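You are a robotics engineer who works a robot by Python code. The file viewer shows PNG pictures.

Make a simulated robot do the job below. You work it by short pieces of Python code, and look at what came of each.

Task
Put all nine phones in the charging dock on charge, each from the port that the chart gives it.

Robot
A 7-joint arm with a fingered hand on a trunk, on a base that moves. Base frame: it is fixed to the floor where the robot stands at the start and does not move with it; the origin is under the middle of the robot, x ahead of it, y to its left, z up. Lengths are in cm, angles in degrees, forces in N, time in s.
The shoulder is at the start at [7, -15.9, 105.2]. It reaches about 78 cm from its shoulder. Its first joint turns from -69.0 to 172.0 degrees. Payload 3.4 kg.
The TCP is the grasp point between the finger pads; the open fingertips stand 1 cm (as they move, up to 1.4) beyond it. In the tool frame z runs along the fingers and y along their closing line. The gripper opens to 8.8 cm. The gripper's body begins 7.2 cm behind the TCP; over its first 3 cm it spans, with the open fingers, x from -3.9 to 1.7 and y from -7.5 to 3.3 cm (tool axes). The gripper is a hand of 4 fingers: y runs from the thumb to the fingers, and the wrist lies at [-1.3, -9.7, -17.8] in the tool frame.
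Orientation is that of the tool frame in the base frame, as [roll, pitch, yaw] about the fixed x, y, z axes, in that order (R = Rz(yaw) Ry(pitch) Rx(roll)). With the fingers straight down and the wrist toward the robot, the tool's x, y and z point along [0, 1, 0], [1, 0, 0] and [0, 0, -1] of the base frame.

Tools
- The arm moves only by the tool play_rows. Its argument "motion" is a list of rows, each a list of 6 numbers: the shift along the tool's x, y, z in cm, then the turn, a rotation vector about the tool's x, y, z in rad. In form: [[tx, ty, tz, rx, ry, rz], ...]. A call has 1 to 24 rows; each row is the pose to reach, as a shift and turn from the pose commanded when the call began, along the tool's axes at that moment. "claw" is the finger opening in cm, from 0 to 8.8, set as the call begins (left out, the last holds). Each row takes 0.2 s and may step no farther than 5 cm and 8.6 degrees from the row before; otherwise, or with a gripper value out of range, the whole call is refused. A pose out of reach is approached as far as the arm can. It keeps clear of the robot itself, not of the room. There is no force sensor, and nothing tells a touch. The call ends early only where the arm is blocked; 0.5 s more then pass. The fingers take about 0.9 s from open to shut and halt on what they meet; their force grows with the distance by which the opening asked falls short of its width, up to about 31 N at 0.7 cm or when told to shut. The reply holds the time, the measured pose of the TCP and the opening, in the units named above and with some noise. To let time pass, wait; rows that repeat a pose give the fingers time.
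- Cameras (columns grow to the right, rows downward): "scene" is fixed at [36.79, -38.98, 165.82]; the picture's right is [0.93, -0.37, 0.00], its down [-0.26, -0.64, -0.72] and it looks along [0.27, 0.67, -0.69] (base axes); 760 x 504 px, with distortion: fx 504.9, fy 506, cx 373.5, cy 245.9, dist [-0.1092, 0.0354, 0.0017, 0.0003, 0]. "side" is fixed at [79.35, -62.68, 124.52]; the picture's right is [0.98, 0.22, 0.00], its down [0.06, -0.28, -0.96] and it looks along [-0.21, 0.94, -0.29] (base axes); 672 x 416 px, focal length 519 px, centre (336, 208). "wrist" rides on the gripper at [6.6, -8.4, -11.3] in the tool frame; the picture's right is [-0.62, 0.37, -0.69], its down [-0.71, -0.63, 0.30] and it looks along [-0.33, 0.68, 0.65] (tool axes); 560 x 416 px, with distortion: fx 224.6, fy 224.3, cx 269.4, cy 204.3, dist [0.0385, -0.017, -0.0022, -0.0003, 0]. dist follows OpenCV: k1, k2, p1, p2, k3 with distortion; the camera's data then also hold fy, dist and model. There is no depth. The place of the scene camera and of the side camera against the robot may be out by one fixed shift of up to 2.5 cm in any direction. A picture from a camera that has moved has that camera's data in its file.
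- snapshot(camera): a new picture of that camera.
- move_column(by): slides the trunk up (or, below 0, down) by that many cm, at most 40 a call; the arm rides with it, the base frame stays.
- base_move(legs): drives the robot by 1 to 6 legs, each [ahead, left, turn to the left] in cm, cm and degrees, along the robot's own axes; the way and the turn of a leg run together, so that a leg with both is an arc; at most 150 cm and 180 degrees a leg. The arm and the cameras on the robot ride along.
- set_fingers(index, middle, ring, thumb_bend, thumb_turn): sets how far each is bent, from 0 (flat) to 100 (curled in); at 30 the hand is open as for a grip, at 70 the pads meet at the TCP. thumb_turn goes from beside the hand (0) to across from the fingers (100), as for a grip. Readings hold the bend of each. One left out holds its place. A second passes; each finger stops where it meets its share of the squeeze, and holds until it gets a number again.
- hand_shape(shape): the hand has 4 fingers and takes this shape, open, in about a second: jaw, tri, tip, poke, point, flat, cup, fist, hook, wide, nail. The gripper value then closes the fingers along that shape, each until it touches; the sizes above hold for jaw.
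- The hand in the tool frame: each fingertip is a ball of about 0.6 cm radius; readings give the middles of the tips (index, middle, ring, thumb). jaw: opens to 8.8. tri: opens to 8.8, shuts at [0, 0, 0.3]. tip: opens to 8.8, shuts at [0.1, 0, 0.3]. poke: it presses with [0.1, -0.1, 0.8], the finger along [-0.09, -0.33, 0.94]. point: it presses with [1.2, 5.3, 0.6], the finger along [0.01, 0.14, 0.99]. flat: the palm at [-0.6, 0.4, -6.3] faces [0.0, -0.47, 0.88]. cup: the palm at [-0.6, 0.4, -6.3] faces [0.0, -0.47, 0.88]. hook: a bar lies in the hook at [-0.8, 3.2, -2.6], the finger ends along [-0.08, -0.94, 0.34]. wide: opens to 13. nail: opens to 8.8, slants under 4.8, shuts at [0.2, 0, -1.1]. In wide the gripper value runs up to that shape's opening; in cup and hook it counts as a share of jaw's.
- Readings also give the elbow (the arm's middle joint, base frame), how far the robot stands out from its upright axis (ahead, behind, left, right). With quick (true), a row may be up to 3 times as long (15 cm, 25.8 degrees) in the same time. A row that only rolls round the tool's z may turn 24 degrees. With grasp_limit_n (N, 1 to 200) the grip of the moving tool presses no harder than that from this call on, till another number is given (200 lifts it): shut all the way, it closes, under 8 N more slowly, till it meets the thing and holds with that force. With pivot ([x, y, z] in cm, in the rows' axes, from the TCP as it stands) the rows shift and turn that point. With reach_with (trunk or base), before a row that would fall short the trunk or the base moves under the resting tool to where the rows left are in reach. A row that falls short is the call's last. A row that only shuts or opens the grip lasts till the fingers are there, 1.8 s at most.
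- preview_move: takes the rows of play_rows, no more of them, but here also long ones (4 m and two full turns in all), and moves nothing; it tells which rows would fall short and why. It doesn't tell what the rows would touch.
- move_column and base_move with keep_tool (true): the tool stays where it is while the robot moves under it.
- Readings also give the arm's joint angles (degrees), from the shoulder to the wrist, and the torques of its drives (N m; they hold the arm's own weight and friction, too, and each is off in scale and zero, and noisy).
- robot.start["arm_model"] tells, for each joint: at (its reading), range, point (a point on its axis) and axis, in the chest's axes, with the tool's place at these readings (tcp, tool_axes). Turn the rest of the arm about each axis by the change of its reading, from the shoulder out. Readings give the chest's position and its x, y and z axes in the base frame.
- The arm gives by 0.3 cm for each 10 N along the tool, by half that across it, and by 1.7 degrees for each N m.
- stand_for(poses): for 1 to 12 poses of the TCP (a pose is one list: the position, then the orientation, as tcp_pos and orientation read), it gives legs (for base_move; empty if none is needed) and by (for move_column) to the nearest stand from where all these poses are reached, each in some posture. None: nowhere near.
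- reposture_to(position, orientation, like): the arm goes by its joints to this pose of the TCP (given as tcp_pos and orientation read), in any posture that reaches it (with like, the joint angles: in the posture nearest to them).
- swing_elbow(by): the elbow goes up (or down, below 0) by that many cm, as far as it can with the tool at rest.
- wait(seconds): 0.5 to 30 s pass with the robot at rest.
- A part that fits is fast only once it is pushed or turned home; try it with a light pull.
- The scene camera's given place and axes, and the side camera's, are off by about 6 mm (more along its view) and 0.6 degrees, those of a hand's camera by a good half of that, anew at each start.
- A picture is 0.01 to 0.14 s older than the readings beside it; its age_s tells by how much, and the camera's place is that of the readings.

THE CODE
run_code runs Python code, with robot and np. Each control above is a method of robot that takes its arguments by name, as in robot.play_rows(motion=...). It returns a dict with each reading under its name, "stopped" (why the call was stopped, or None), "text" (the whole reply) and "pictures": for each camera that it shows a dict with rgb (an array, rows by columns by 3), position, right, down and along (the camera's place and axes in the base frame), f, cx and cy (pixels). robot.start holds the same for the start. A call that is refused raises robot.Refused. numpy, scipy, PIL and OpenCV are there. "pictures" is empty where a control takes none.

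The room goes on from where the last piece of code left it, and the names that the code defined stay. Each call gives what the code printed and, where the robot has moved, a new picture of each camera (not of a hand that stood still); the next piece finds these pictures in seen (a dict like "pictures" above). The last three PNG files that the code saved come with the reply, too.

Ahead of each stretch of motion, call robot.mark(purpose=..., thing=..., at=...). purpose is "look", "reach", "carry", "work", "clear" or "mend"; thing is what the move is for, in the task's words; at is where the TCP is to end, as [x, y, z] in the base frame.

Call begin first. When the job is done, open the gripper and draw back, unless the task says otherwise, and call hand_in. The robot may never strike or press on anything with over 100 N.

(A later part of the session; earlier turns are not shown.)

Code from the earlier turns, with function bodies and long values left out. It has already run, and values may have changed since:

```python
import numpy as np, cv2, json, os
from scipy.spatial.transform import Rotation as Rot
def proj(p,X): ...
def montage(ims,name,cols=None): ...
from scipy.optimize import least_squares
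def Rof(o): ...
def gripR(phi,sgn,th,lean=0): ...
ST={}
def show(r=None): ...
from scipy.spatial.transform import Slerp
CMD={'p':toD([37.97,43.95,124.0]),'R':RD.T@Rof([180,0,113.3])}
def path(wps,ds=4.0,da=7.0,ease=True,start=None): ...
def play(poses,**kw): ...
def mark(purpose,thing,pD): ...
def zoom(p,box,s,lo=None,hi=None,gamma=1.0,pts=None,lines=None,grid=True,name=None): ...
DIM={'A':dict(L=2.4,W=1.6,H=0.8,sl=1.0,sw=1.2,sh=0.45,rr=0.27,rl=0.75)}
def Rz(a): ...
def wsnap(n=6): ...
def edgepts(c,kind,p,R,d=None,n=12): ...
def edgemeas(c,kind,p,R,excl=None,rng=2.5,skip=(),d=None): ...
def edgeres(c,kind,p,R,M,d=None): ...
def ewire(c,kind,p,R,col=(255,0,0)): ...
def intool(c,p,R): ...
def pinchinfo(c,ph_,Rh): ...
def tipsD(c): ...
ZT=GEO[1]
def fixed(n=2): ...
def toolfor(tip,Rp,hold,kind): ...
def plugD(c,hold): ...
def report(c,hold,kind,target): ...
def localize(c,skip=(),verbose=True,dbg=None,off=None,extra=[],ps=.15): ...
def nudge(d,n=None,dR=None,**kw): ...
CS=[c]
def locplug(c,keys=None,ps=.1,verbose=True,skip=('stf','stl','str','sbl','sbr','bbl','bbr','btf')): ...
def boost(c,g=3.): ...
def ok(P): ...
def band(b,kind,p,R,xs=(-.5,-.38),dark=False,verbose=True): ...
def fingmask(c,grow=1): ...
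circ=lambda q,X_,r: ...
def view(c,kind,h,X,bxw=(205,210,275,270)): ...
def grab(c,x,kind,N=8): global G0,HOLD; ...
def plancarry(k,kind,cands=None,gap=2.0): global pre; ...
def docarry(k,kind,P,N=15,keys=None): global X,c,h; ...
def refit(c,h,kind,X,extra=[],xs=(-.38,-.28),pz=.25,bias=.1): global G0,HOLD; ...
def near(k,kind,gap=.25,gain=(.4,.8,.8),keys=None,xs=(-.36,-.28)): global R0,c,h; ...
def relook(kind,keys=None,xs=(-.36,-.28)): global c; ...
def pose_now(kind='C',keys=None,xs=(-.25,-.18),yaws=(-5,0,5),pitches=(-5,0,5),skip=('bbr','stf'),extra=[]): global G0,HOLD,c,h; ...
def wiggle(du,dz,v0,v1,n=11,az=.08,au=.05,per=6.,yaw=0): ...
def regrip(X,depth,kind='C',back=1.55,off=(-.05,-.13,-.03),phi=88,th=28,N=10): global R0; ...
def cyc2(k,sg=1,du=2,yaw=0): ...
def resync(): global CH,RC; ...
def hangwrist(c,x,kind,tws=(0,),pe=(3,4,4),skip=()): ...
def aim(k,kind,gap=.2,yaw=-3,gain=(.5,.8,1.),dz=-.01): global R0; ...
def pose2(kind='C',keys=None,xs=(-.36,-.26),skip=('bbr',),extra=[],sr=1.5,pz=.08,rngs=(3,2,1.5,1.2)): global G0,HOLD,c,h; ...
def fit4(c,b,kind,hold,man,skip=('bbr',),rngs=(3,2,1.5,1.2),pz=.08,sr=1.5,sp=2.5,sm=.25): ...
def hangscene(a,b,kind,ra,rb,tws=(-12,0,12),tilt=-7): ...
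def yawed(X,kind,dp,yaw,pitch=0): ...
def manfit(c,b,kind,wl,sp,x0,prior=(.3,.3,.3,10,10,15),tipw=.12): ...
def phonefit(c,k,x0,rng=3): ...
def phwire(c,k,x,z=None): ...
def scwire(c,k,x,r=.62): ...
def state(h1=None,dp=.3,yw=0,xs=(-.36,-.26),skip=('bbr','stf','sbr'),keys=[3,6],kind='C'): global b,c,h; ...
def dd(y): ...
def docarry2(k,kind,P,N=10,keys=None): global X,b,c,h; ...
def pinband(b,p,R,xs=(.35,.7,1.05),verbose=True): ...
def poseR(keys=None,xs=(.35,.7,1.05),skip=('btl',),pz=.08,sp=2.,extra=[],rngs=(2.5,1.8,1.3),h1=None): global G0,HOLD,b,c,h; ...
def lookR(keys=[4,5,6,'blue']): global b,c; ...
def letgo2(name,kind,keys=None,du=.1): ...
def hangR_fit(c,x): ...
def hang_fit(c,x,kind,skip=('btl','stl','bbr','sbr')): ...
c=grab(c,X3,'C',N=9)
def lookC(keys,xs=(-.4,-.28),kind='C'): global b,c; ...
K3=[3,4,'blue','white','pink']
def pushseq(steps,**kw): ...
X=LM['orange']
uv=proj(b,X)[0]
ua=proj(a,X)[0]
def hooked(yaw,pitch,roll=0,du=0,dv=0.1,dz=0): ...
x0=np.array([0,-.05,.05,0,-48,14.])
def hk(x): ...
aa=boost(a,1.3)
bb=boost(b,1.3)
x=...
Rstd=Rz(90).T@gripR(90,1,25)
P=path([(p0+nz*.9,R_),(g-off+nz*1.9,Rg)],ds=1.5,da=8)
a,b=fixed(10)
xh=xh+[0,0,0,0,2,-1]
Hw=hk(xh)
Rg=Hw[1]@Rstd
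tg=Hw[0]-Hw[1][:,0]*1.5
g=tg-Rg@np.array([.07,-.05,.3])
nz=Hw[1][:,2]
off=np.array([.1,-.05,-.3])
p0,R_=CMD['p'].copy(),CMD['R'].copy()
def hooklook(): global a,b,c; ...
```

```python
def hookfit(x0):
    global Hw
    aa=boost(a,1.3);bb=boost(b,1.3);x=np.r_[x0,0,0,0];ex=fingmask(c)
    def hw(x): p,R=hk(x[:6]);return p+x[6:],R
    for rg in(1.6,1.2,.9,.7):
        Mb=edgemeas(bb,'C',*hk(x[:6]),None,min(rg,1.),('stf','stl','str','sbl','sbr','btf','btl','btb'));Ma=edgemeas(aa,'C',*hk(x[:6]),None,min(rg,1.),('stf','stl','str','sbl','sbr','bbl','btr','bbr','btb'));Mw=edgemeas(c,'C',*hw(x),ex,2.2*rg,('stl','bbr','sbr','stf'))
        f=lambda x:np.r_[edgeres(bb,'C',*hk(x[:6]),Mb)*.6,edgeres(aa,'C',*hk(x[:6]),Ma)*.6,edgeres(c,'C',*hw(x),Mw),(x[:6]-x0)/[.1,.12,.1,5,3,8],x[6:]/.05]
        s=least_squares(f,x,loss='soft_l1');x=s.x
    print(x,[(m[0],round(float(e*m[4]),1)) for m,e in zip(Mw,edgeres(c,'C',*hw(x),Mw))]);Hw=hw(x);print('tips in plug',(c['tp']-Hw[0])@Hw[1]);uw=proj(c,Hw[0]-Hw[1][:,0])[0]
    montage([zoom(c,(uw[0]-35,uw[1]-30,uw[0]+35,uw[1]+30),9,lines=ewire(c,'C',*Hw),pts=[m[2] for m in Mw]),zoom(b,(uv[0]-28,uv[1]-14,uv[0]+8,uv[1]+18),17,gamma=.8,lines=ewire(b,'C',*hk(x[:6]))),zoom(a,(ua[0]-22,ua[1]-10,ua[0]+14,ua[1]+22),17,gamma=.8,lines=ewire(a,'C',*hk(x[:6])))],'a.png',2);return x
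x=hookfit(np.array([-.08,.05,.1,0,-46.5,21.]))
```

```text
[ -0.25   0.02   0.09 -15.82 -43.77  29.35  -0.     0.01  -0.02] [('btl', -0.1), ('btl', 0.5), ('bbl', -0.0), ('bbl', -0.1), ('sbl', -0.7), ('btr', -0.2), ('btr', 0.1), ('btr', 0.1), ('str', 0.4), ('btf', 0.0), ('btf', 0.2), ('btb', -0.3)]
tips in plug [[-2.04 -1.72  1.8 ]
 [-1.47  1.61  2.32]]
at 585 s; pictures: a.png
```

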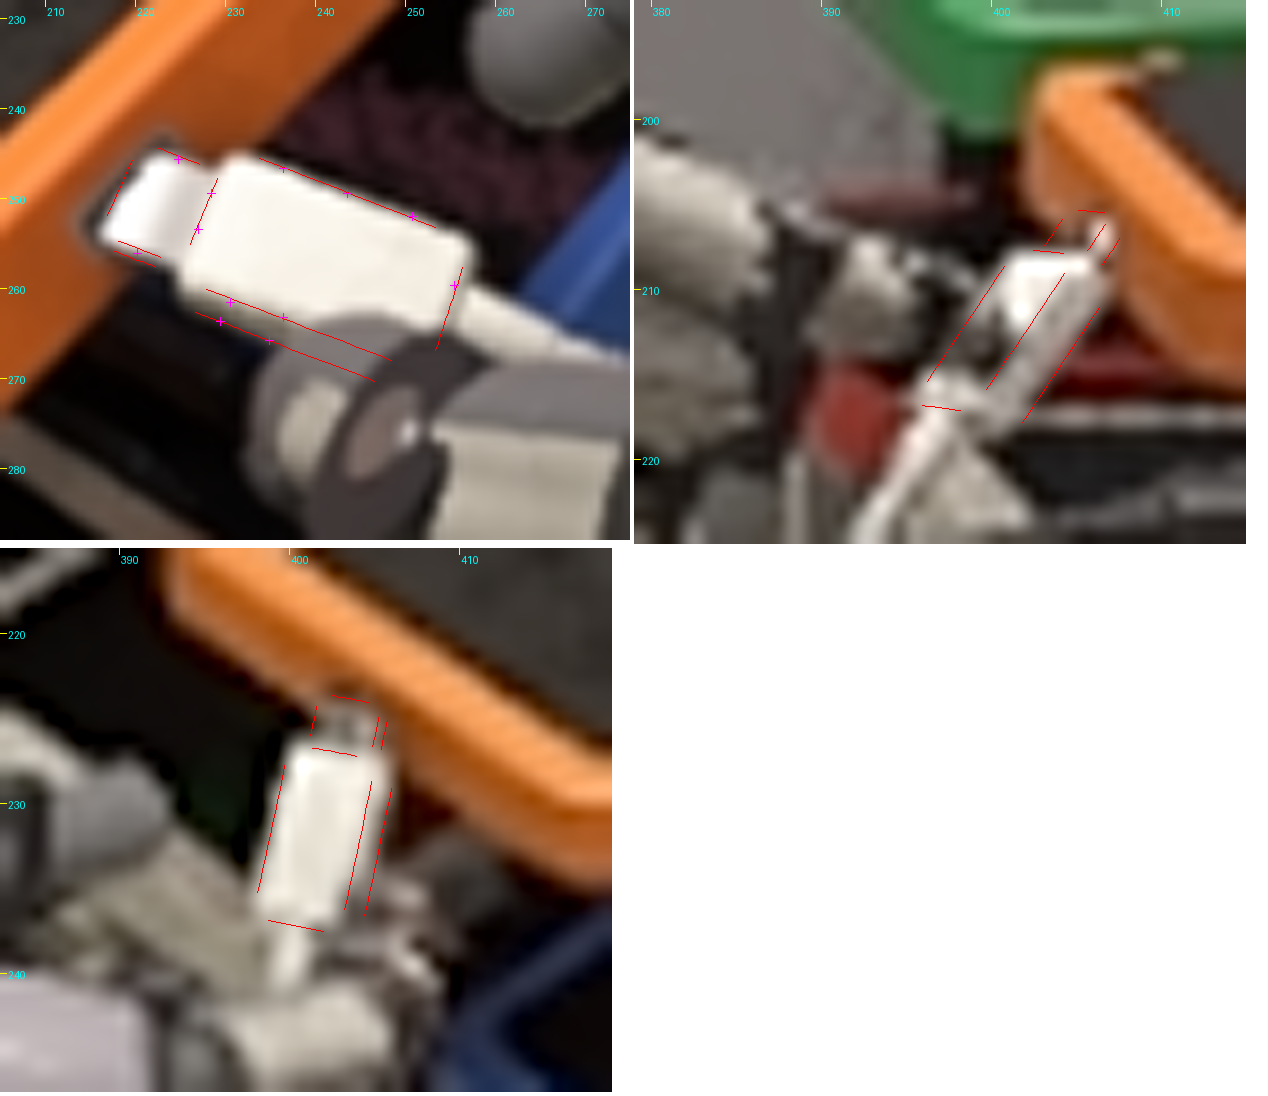

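```python
xs_=[xh,x[:6],np.array([-.18,.02,.08,-10,-44.5,26])]
for q in xs_:
    p_,R_=hk(q);print(p_-R_[:,0]*1.5,R_[:,2],R_[:,1])
xh=xs_[2];Hw=hk(xh);Rg=Hw[1]@Rstd;nz=Hw[1][:,2];tg=Hw[0]-Hw[1][:,0]*1.5-nz*.05
g=tg-Rg@np.array([.07,-.08,.3]);off=c['off'].copy();print('turn',np.degrees(Rot.from_matrix(Rg@CMD['R'].T).as_rotvec()),'move',g-off-CMD['p'])
mark('mend','USB-C plug of the port 3 cable, slipped from the pinch',g)
play(path([(g-off+nz*1.1,Rg),(g-off,Rg)],ds=.7,da=5));show();hooklook()
```

```text
[-4.31 -1.52 96.27] [ 0.22 -0.69  0.69] [-0.96 -0.29  0.02]
[-4.21 -1.35 96.39] [ 0.09 -0.71  0.69] [-0.93 -0.31 -0.2 ]
[-4.24 -1.37 96.36] [ 0.15 -0.7   0.7 ] [-0.94 -0.32 -0.12]
turn [ 0.92 -8.34  2.18] move [-0.23  1.58 -1.32]
t 586.7 tcpD [-4.08 -1.57 96.52] ori [159.8, -68.6, 59.4] open 2.18 stopped None 
 q [83.0, 69.6, 66.3, 98.8, -15.4, 54.2, 10.1] tau [9.67, 0.41, 5.14, -0.85, -0.43, 0.32, -0.14] 
 tips [[0.0, 1.73, 0.28], [-0.64, -0.29, -3.93], [-2.04, -0.6, -4.63], [0.03, -1.69, 0.2]] bend [59.0, 93.0, 96.0, 60.0, 100.0] elbow [  3.2  -43.76 114.89] chest [-0.89, 33.73, 117.56]
loc +- [0.02 0.02 0.02] pts 1/2 edges 43/48 | tcp [-4.1  -1.67 96.4 ] off [-0.03 -0.12 -0.24] [-0.01 -0.03 -0.08]
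with plugs 30 shift [ 0.02  0.   -0.01] +- [0.02 0.02 0.02] off [-0.02 -0.1  -0.25]
tips in plug [[-1.59 -1.78 -0.01]
 [-1.59  1.64  0.08]]
at 587 s; pictures: scene, wrist, side, a.png
```

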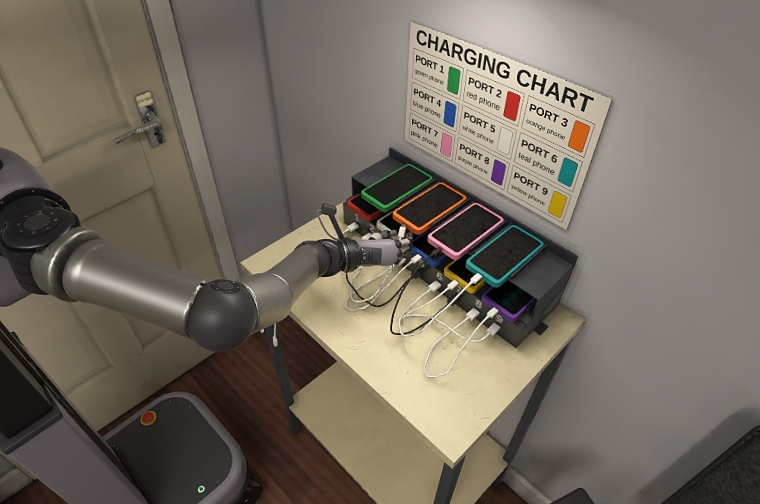

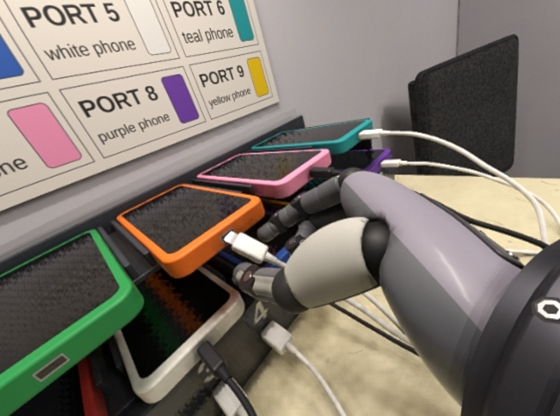

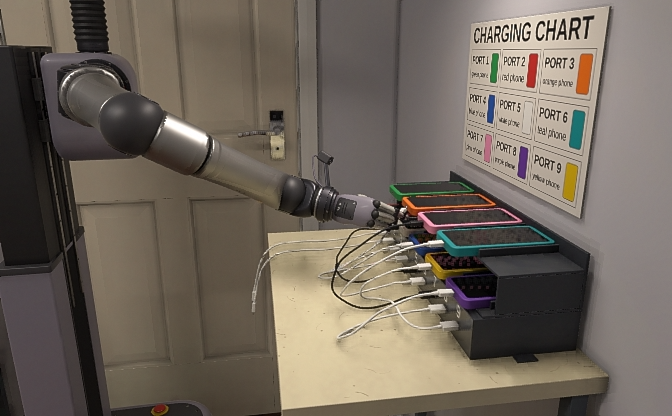

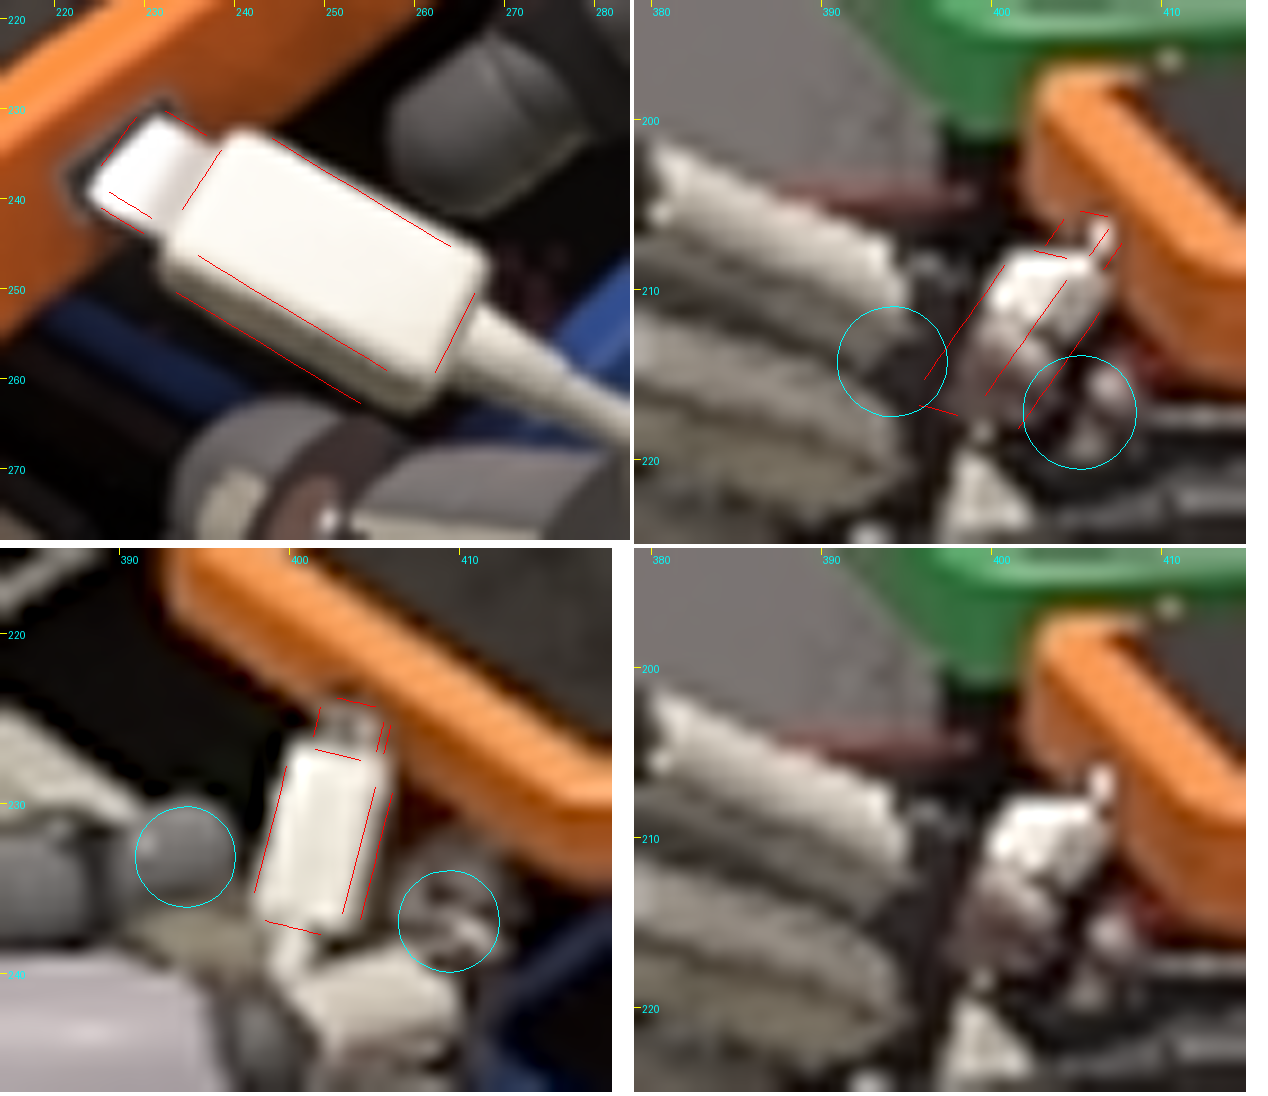

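```python
nudge(-nz*.12+Hw[1][:,0]*.04);play([(CMD['p'],CMD['R'])],claw=0,grasp_limit_n=8);show();hooklook()
```

```text
t 588.5 tcpD [-3.97 -1.38 96.48] ori [159.9, -68.7, 59.0] open 1.01 stopped None 
 q [83.0, 69.4, 66.4, 98.5, -15.3, 54.0, 10.1] tau [10.05, 0.34, 5.19, -0.52, -0.49, 0.28, -0.2] 
 tips [[0.12, 0.74, 0.25], [-0.69, -0.31, -4.2], [-2.12, -0.59, -5.02], [0.02, -1.09, 0.22]] bend [67.0, 95.0, 98.0, 65.0, 100.0] elbow [  3.26 -43.7  114.91] chest [-0.89, 33.71, 117.56]
loc +- [0.02 0.02 0.02] pts 1/2 edges 43/46 | tcp [-4.06 -1.55 96.39] off [ 0.04 -0.1  -0.2 ] [ 0.12 -0.01 -0.16]
with plugs 30 shift [0.01 0.   0.01] +- [0.02 0.02 0.02] off [ 0.04 -0.1  -0.19]
tips in plug [[-1.43 -0.86 -0.  ]
 [-1.54  0.97 -0.02]]
at 588 s; pictures: scene, wrist, side, a.png
```

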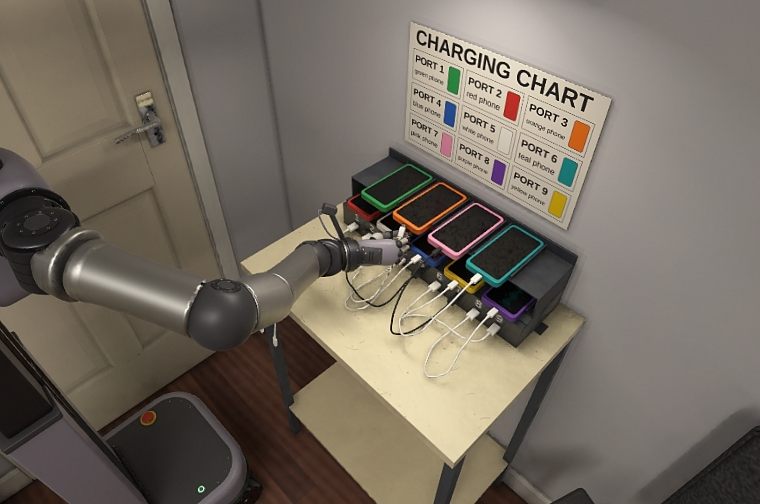

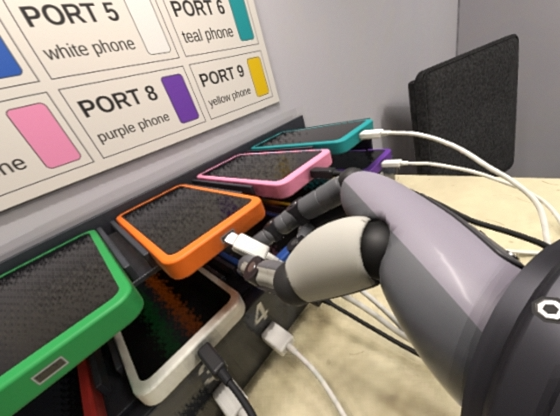

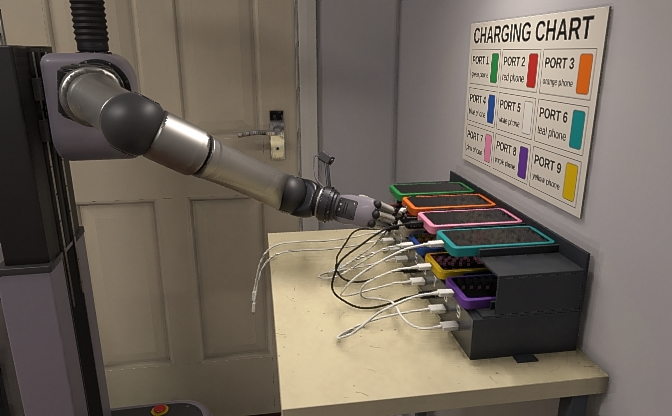

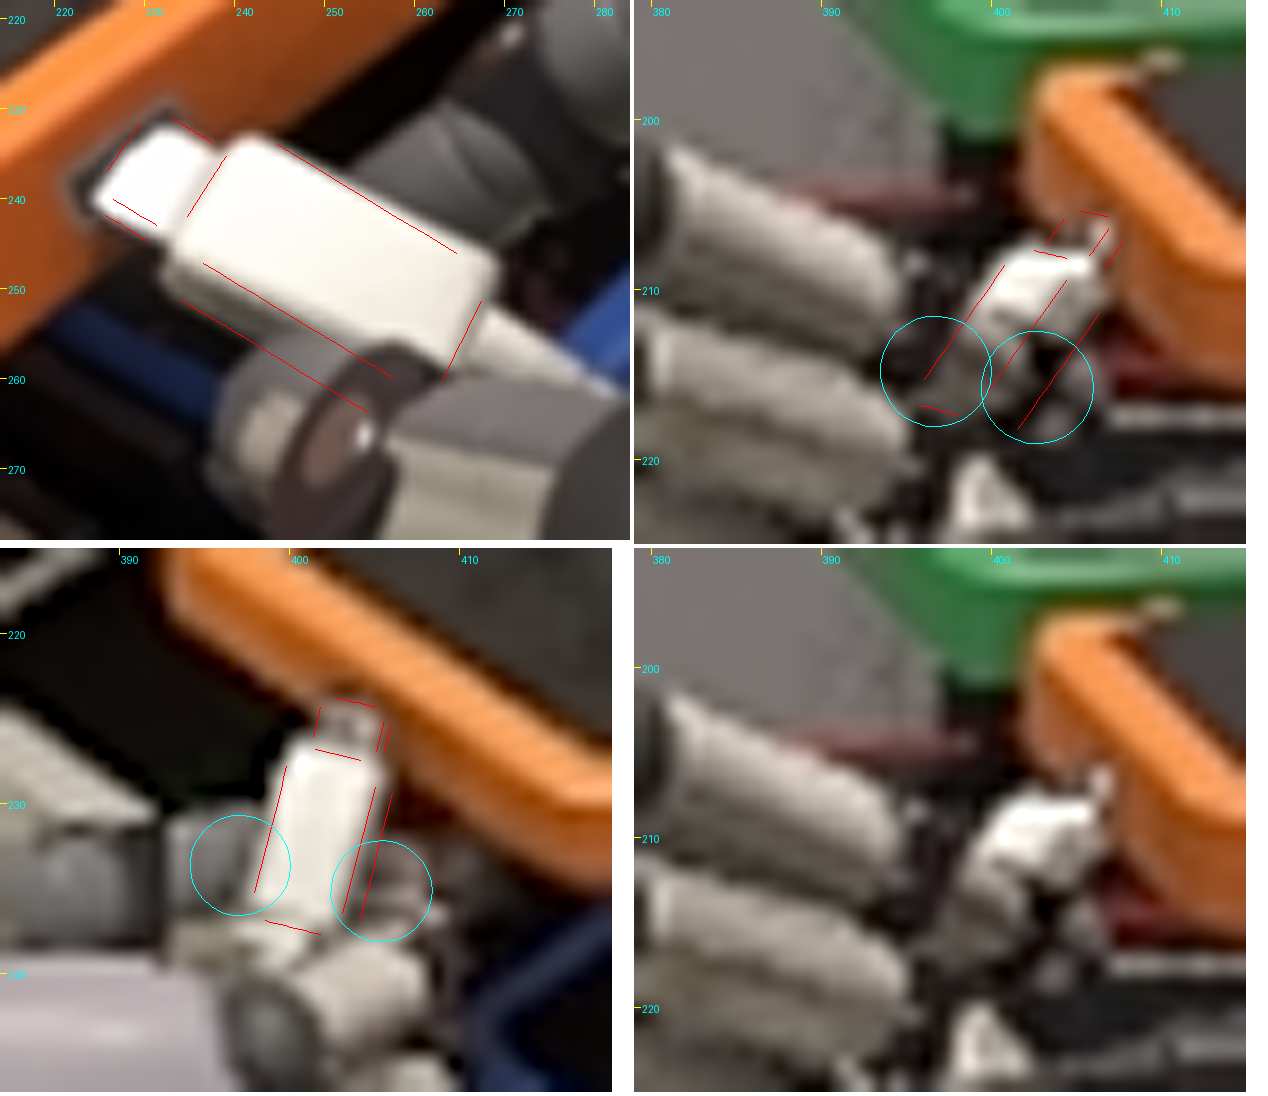

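```python
h=fit4(c,b,'C',intool(c,*Hw),[],skip=('stl','bbr','sbr'),pz=.04,sr=1,sp=1.5,rngs=(2,1.5,1.2));HOLD=h;print(pinchinfo(c,*h))
pt,Rt=toolfor(X+[0,-.7,0],Rz(87),HOLD,'C');o2=np.array([.05,-.05,-.35]);p0,R_=CMD['p'].copy(),CMD['R'].copy()
# keep the plug's tip on a short straight line while the hand turns
tip0=p0+R_@(h[0]+h[1][:,0]*.66);tipl=h[0]+h[1][:,0]*.66;tip1=pt-o2+Rt@tipl;tipm=tip0-Hw[1][:,0]*.55
sl_=Slerp([0,1],Rot.from_matrix([R_,Rt]));P=[(tip0-Hw[1][:,0]*.3-R_@tipl,R_)]
n=9
for i in range(1,n+1):
    t=i/n;t=.6*t+.4*(3*t*t-2*t**3);Ri=sl_(t).as_matrix();P.append((tipm+(tip1-tipm)*t-Ri@tipl,Ri))
print(ok(P));mark('mend','USB-C plug of the port 3 cable, lined up anew',P[-1][0])
play(P,claw=0,grasp_limit_n=9);show();c['off']=o2;lookC(K3)
```

```text
d [-0.02 -0.06 -0.02 -0.06  0.33  2.9 ] side [] [('btl', -0.2), ('btl', 0.8), ('bbl', 0.0), ('sbl', -1.1), ('btr', -0.1), ('str', 0.3), ('btf', 0.0), ('btf', -0.0), ('btb', -0.8), ('stf', 0.4)]
[[-1.46 -0.8   0.02]
 [-1.47  1.03 -0.  ]]
OK
t 591.1 tcpD [-4.94 -2.94 98.13] ori [179.7, -25.4, 15.6] open 0.86 stopped None 
 q [97.7, 51.0, 71.9, 84.0, 52.8, 88.6, -36.7] tau [13.52, -1.37, 5.03, -1.55, -0.47, 0.16, -0.17] 
 tips [[0.12, 0.74, 0.25], [-0.72, -0.14, -4.93], [-2.1, -0.35, -5.49], [0.02, -1.09, 0.22]] bend [67.0, 100.0, 100.0, 65.0, 100.0] elbow [ -2.32 -36.31 119.27] chest [-0.77, 33.78, 117.46]
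loc +- [0.02 0.02 0.03] pts 0/2 edges 35/38 | tcp [-4.73 -3.06 97.88] off [ 0.12 -0.11 -0.45] [ 0.08 -0.34  0.02]
same hold tip-target [ 0.02 -0.76 -0.03] roll,pitch(down+),yaw [-0.1  -0.14 -2.98]
tips [[-4.02 -2.93 97.77]
 [-5.85 -2.84 97.75]]
band x -0.4 col 396.8 centre off -1.25 width 2.20 hi 209
band x -0.28 col 397.5 centre off -1.10 width 2.30 hi 202
at 591 s; pictures: scene, wrist, side, a.png
```

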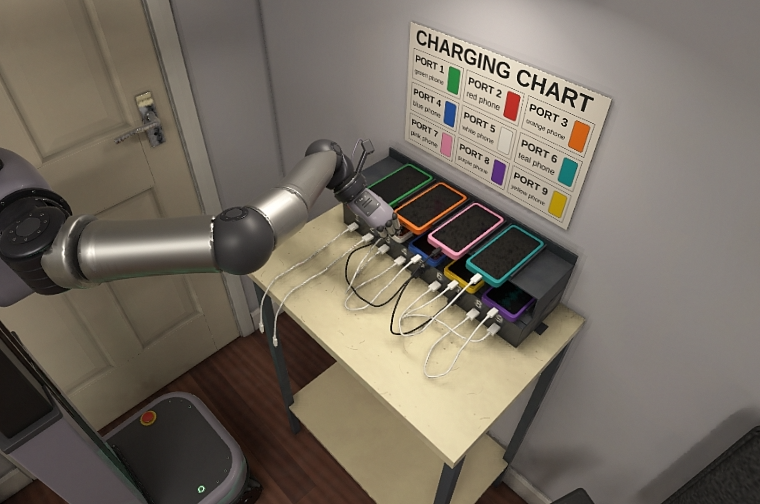

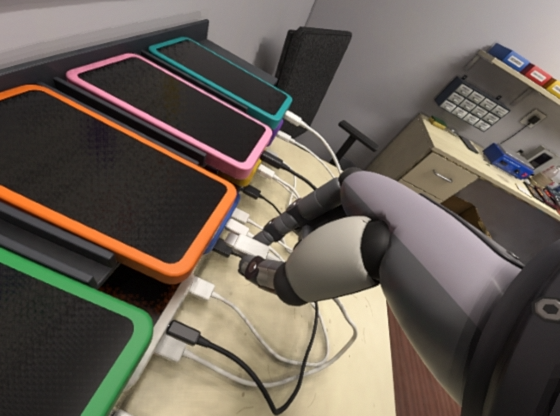

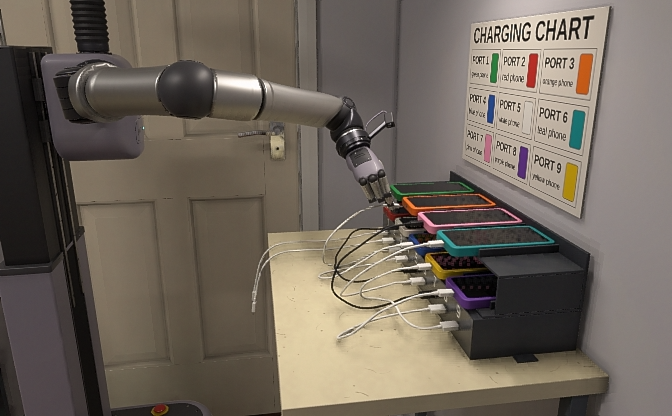

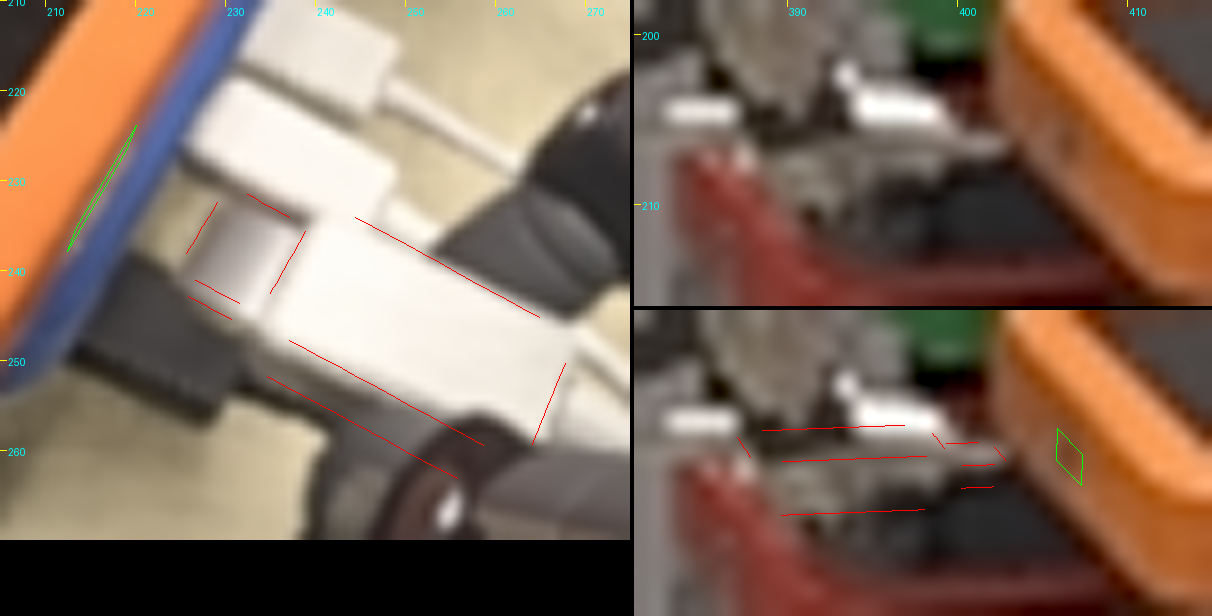

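```python
h1=(h[0]+h[1]@np.array([0,.15,.2]),h[1]@Rof([0,2,0]))
man=[(p_,col,row-.2) for p_,col,row in band(b,'C',*plugD(c,h1),xs=(-.6,-.45,-.3))]
h2=fit4(c,b,'C',h1,man,skip=('bbr','sbr','stl','bbl'),pz=.15,sr=1,sp=3,rngs=(2,1.5,1.2));report(c,h2,'C',X);print(pinchinfo(c,*h2));view(c,'C',h2,X)
uv=proj(b,X)[0];tp=tipsD(c)+[0,0,ZT]
montage([zoom(b,(378,196,410,216),20,gamma=.7,lines=[circ(b,t_,.6) for t_ in tp]),zoom(b,(378,196,410,216),20,gamma=.7),zoom(CS[-5]['side'],(378,196,410,216),20,gamma=.7,lines=[circ(b,t_,.6) for t_ in tipsD(CS[-5])+[0,0,ZT]]),zoom(CS[-5]['side'],(378,196,410,216),20,gamma=.7)],'b.png',2)
```

```text
band x -0.6 col 395.7 centre off 0.05 width 2.20 hi 214
band x -0.45 col 396.5 centre off 0.05 width 2.20 hi 213
band x -0.3 col 397.3 centre off 0.15 width 2.20 hi 204
d [-0.02  0.16 -0.   -0.13 -0.4  -7.42] side [0.07 0.09 0.01] [('btl', -0.2), ('btl', 0.4), ('sbl', 0.0), ('btr', 0.3), ('str', -0.6), ('btf', 0.5), ('btf', -0.2), ('btb', -0.5), ('stf', 0.2)]
tip-target [-0.02 -0.78  0.15] roll,pitch(down+),yaw [ -0.45   1.42 -10.4 ]
[[-1.31 -1.1  -0.23]
 [-1.56  0.72 -0.25]]
at 591 s; pictures: a.png, b.png
```

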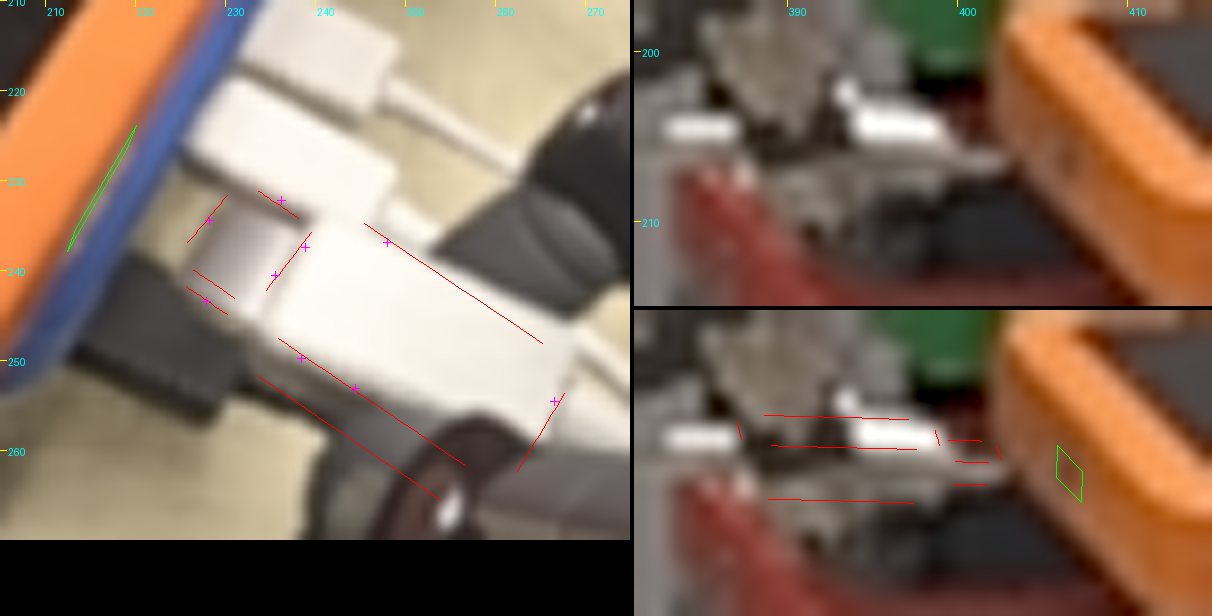

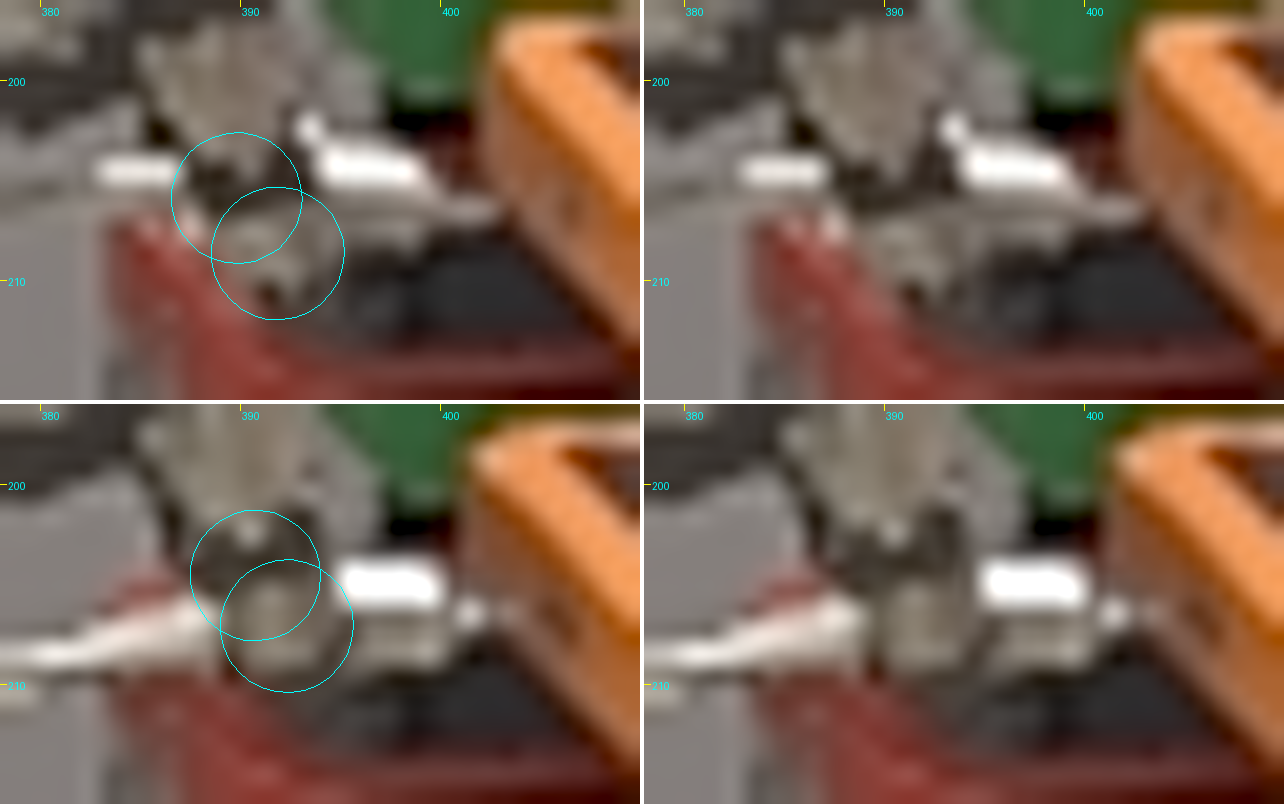

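```python
montage([zoom(c,(220,222,280,266),13,lo=120,hi=255),zoom(b,(378,198,408,212),20,gamma=.8)],'b.png')
def manfit2(c,b,kind,wl,rows,x0,prior=(.3,.3,.3,1,6,8),pts=[]):
    d=DIM[kind]
    def un(x):
        R=Rz(90)@Rof(x[3:]);return X+x[:3]-R[:,0]*d['sl'],R
    def f(x):
        p,R=un(x);r=list((x-x0)/prior);E=edgepts(c,kind,p,R)
        for nm,pt in wl:
            Q=proj(c,E[nm]);t=Q[-1]-Q[0];t/=np.linalg.norm(t);r.append(((pt[0]-Q[0,0])*t[1]-(pt[1]-Q[0,1])*t[0])/.35)
        for P_,col,row,sg in rows:
            uv=proj(b,np.array([p+R@P_,p+R@(np.array(P_)+[.5,0,0])]));r.append((uv[0,1]+(col-uv[0,0])*(uv[1,1]-uv[0,1])/(uv[1,0]-uv[0,0])-row)/sg)
        return np.array(r)
    s=least_squares(f,np.array(x0,float),loss='soft_l1');p,R=un(s.x);print('tip,rpy',s.x,'+-',np.sqrt(np.diag(np.linalg.inv(s.jac.T@s.jac))),'res',s.fun[6:],'tips',(tipsD(c)+[0,0,ZT]-p)@R);return intool(c,p,R)
h2=manfit2(c,b,'C',[('btr',(253,237.8)),('btr',(266,245.0)),('btl',(237.5,249.3)),('btl',(246,253.7)),('btb',(267.3,252.5)),('btb',(264.3,258.5)),('sbl',(228,243.6)),('str',(235.5,232.6)),('stf',(227.5,235))],[(m[0],m[1],m[2],.2) for m in man]+[((-2.7,0,.12),385,204.7,.5),((.4,0,0),401.3,206.5,.4)],np.array([-.1,-.75,.15,0,4,-6]))
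view(c,'C',h2,X)
```

```text
tip,rpy [-0.04 -0.75  0.1  -2.13  5.2  -6.52] +- [0.03 0.02 0.04 3.06 1.96 1.48] res [-0.97 -0.63  3.04  2.36 -0.34 -0.26 -0.58 -0.35  0.75  0.04  0.34  0.14 -0.61 -0.74] tips [[-1.39 -0.97 -0.34]
 [-1.51  0.86 -0.31]]
at 591 s; pictures: b.png, a.png
```

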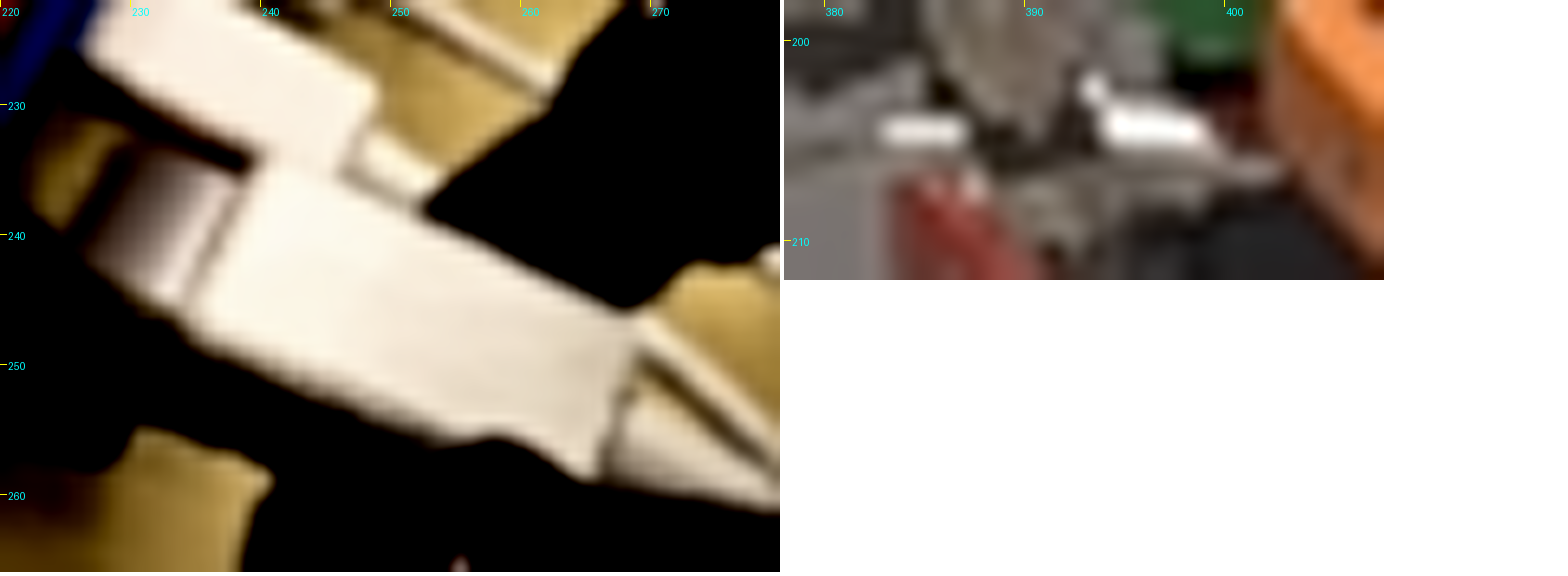

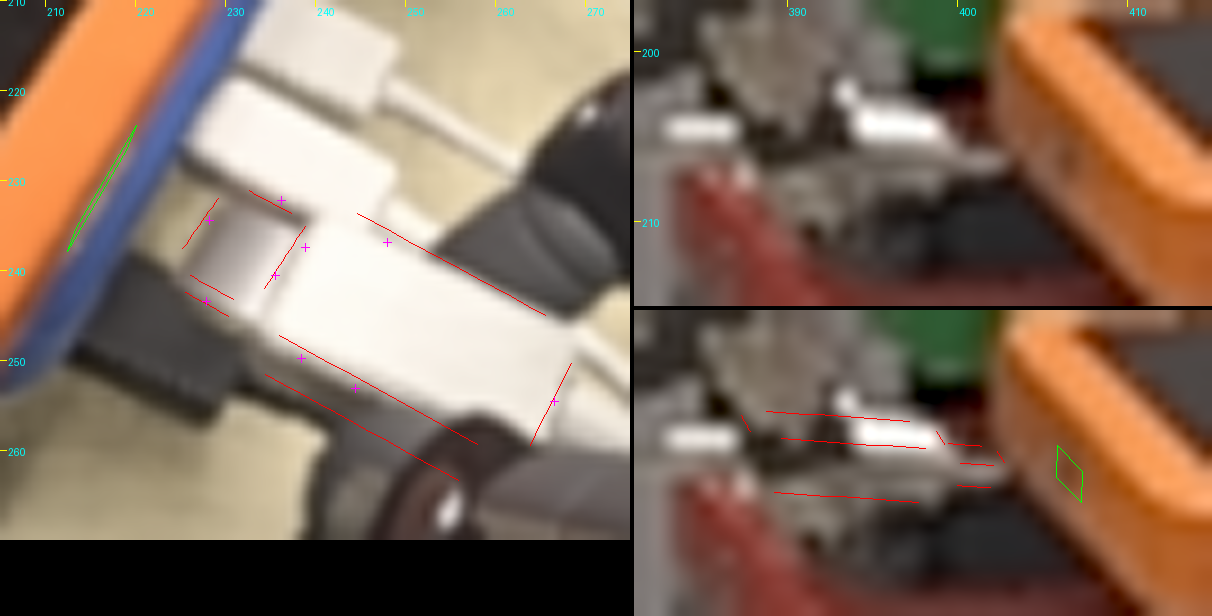

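```python
h=h2;HOLD=h;G0=pinchinfo(c,*h)
aim(3,'C',gap=.17,yaw=-4,gain=(.3,1.,1.),dz=0);lookC(K3)
```

```text
move [ 0.14  0.59 -0.31]
loc +- [0.02 0.03 0.03] pts 1/3 edges 31/36 | tcp [-4.64 -2.42 97.67] off [ 0.07 -0.05 -0.36] [-0.08 -0.15 -0.08]
same hold tip-target [ 0.   -0.11  0.03] roll,pitch(down+),yaw [-1.56  0.16 -4.12]
tips [[-3.9  -2.23 97.52]
 [-5.73 -2.22 97.5 ]]
band x -0.4 col 400.3 centre off 0.40 width 2.70 hi 211
band x -0.28 col 401.0 centre off 0.45 width 2.60 hi 206
at 592 s; pictures: scene, wrist, side, a.png
```

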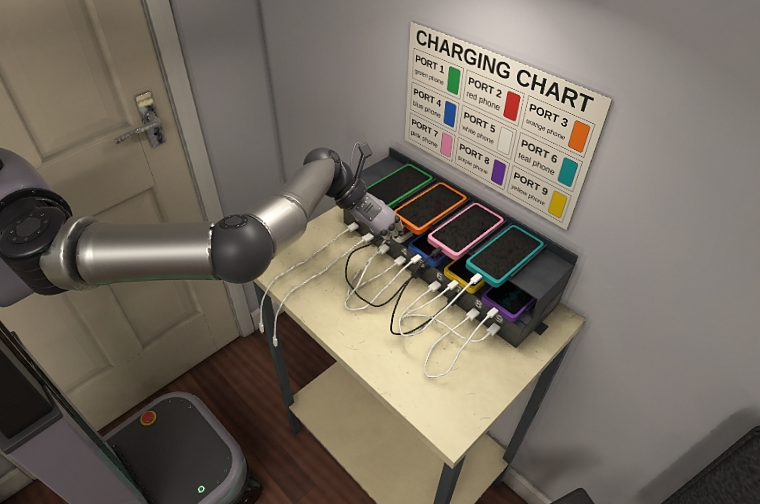

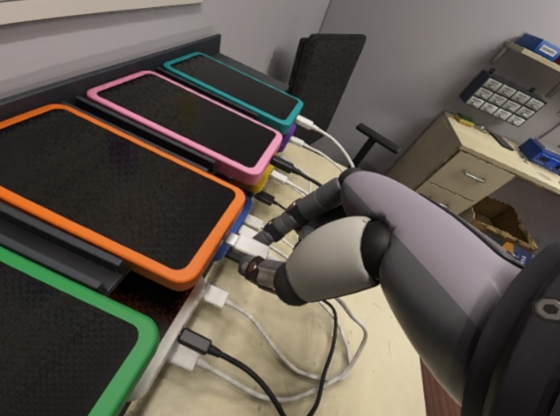

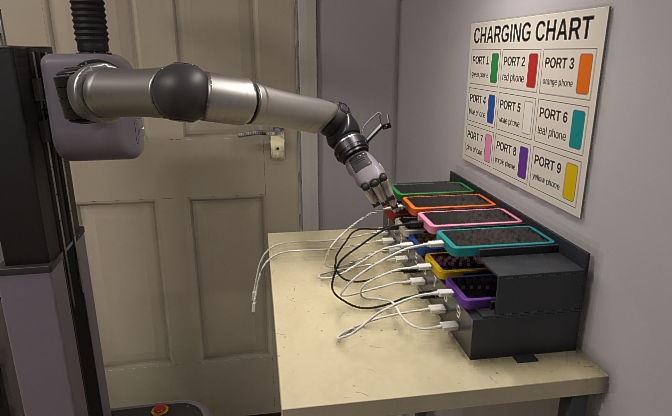

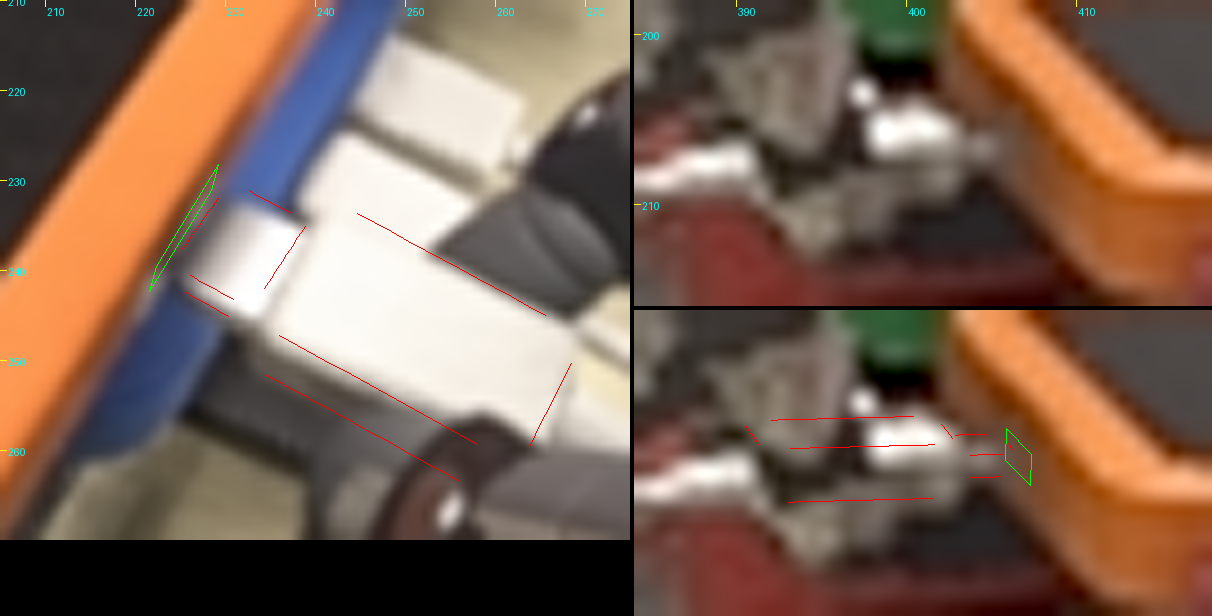

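```python
R0=dict(ST)
pushseq([(.18,0,0,0),(.36,-.01,0,0),(.54,-.07,0,-.5),(.72,-.16,-.02,-1)],claw=0,grasp_limit_n=10.5);lookC(K3)
```

```text
F [-0.87  7.97  1.36] adv [-0.02  0.33  0.01] open 0.73 tips [0.21, 1.01, 0.31] [-0.07, -1.0, 0.21]
loc +- [0.02 0.02 0.03] pts 2/3 edges 39/43 | tcp [-4.55 -2.05 97.79] off [ 0.33 -0.41 -0.22] [ 0.37  0.11 -0.02]
same hold tip-target [0.14 0.25 0.16] roll,pitch(down+),yaw [-1.28 -0.24 -5.04]
tips [[-3.51 -1.79 97.62]
 [-5.54 -1.93 97.58]]
band x -0.4 col 402.5 centre off 1.50 width 2.30 hi 230
band x -0.28 col 403.1 centre off 1.65 width 2.20 hi 206
at 593 s; pictures: scene, wrist, side, a.png
```

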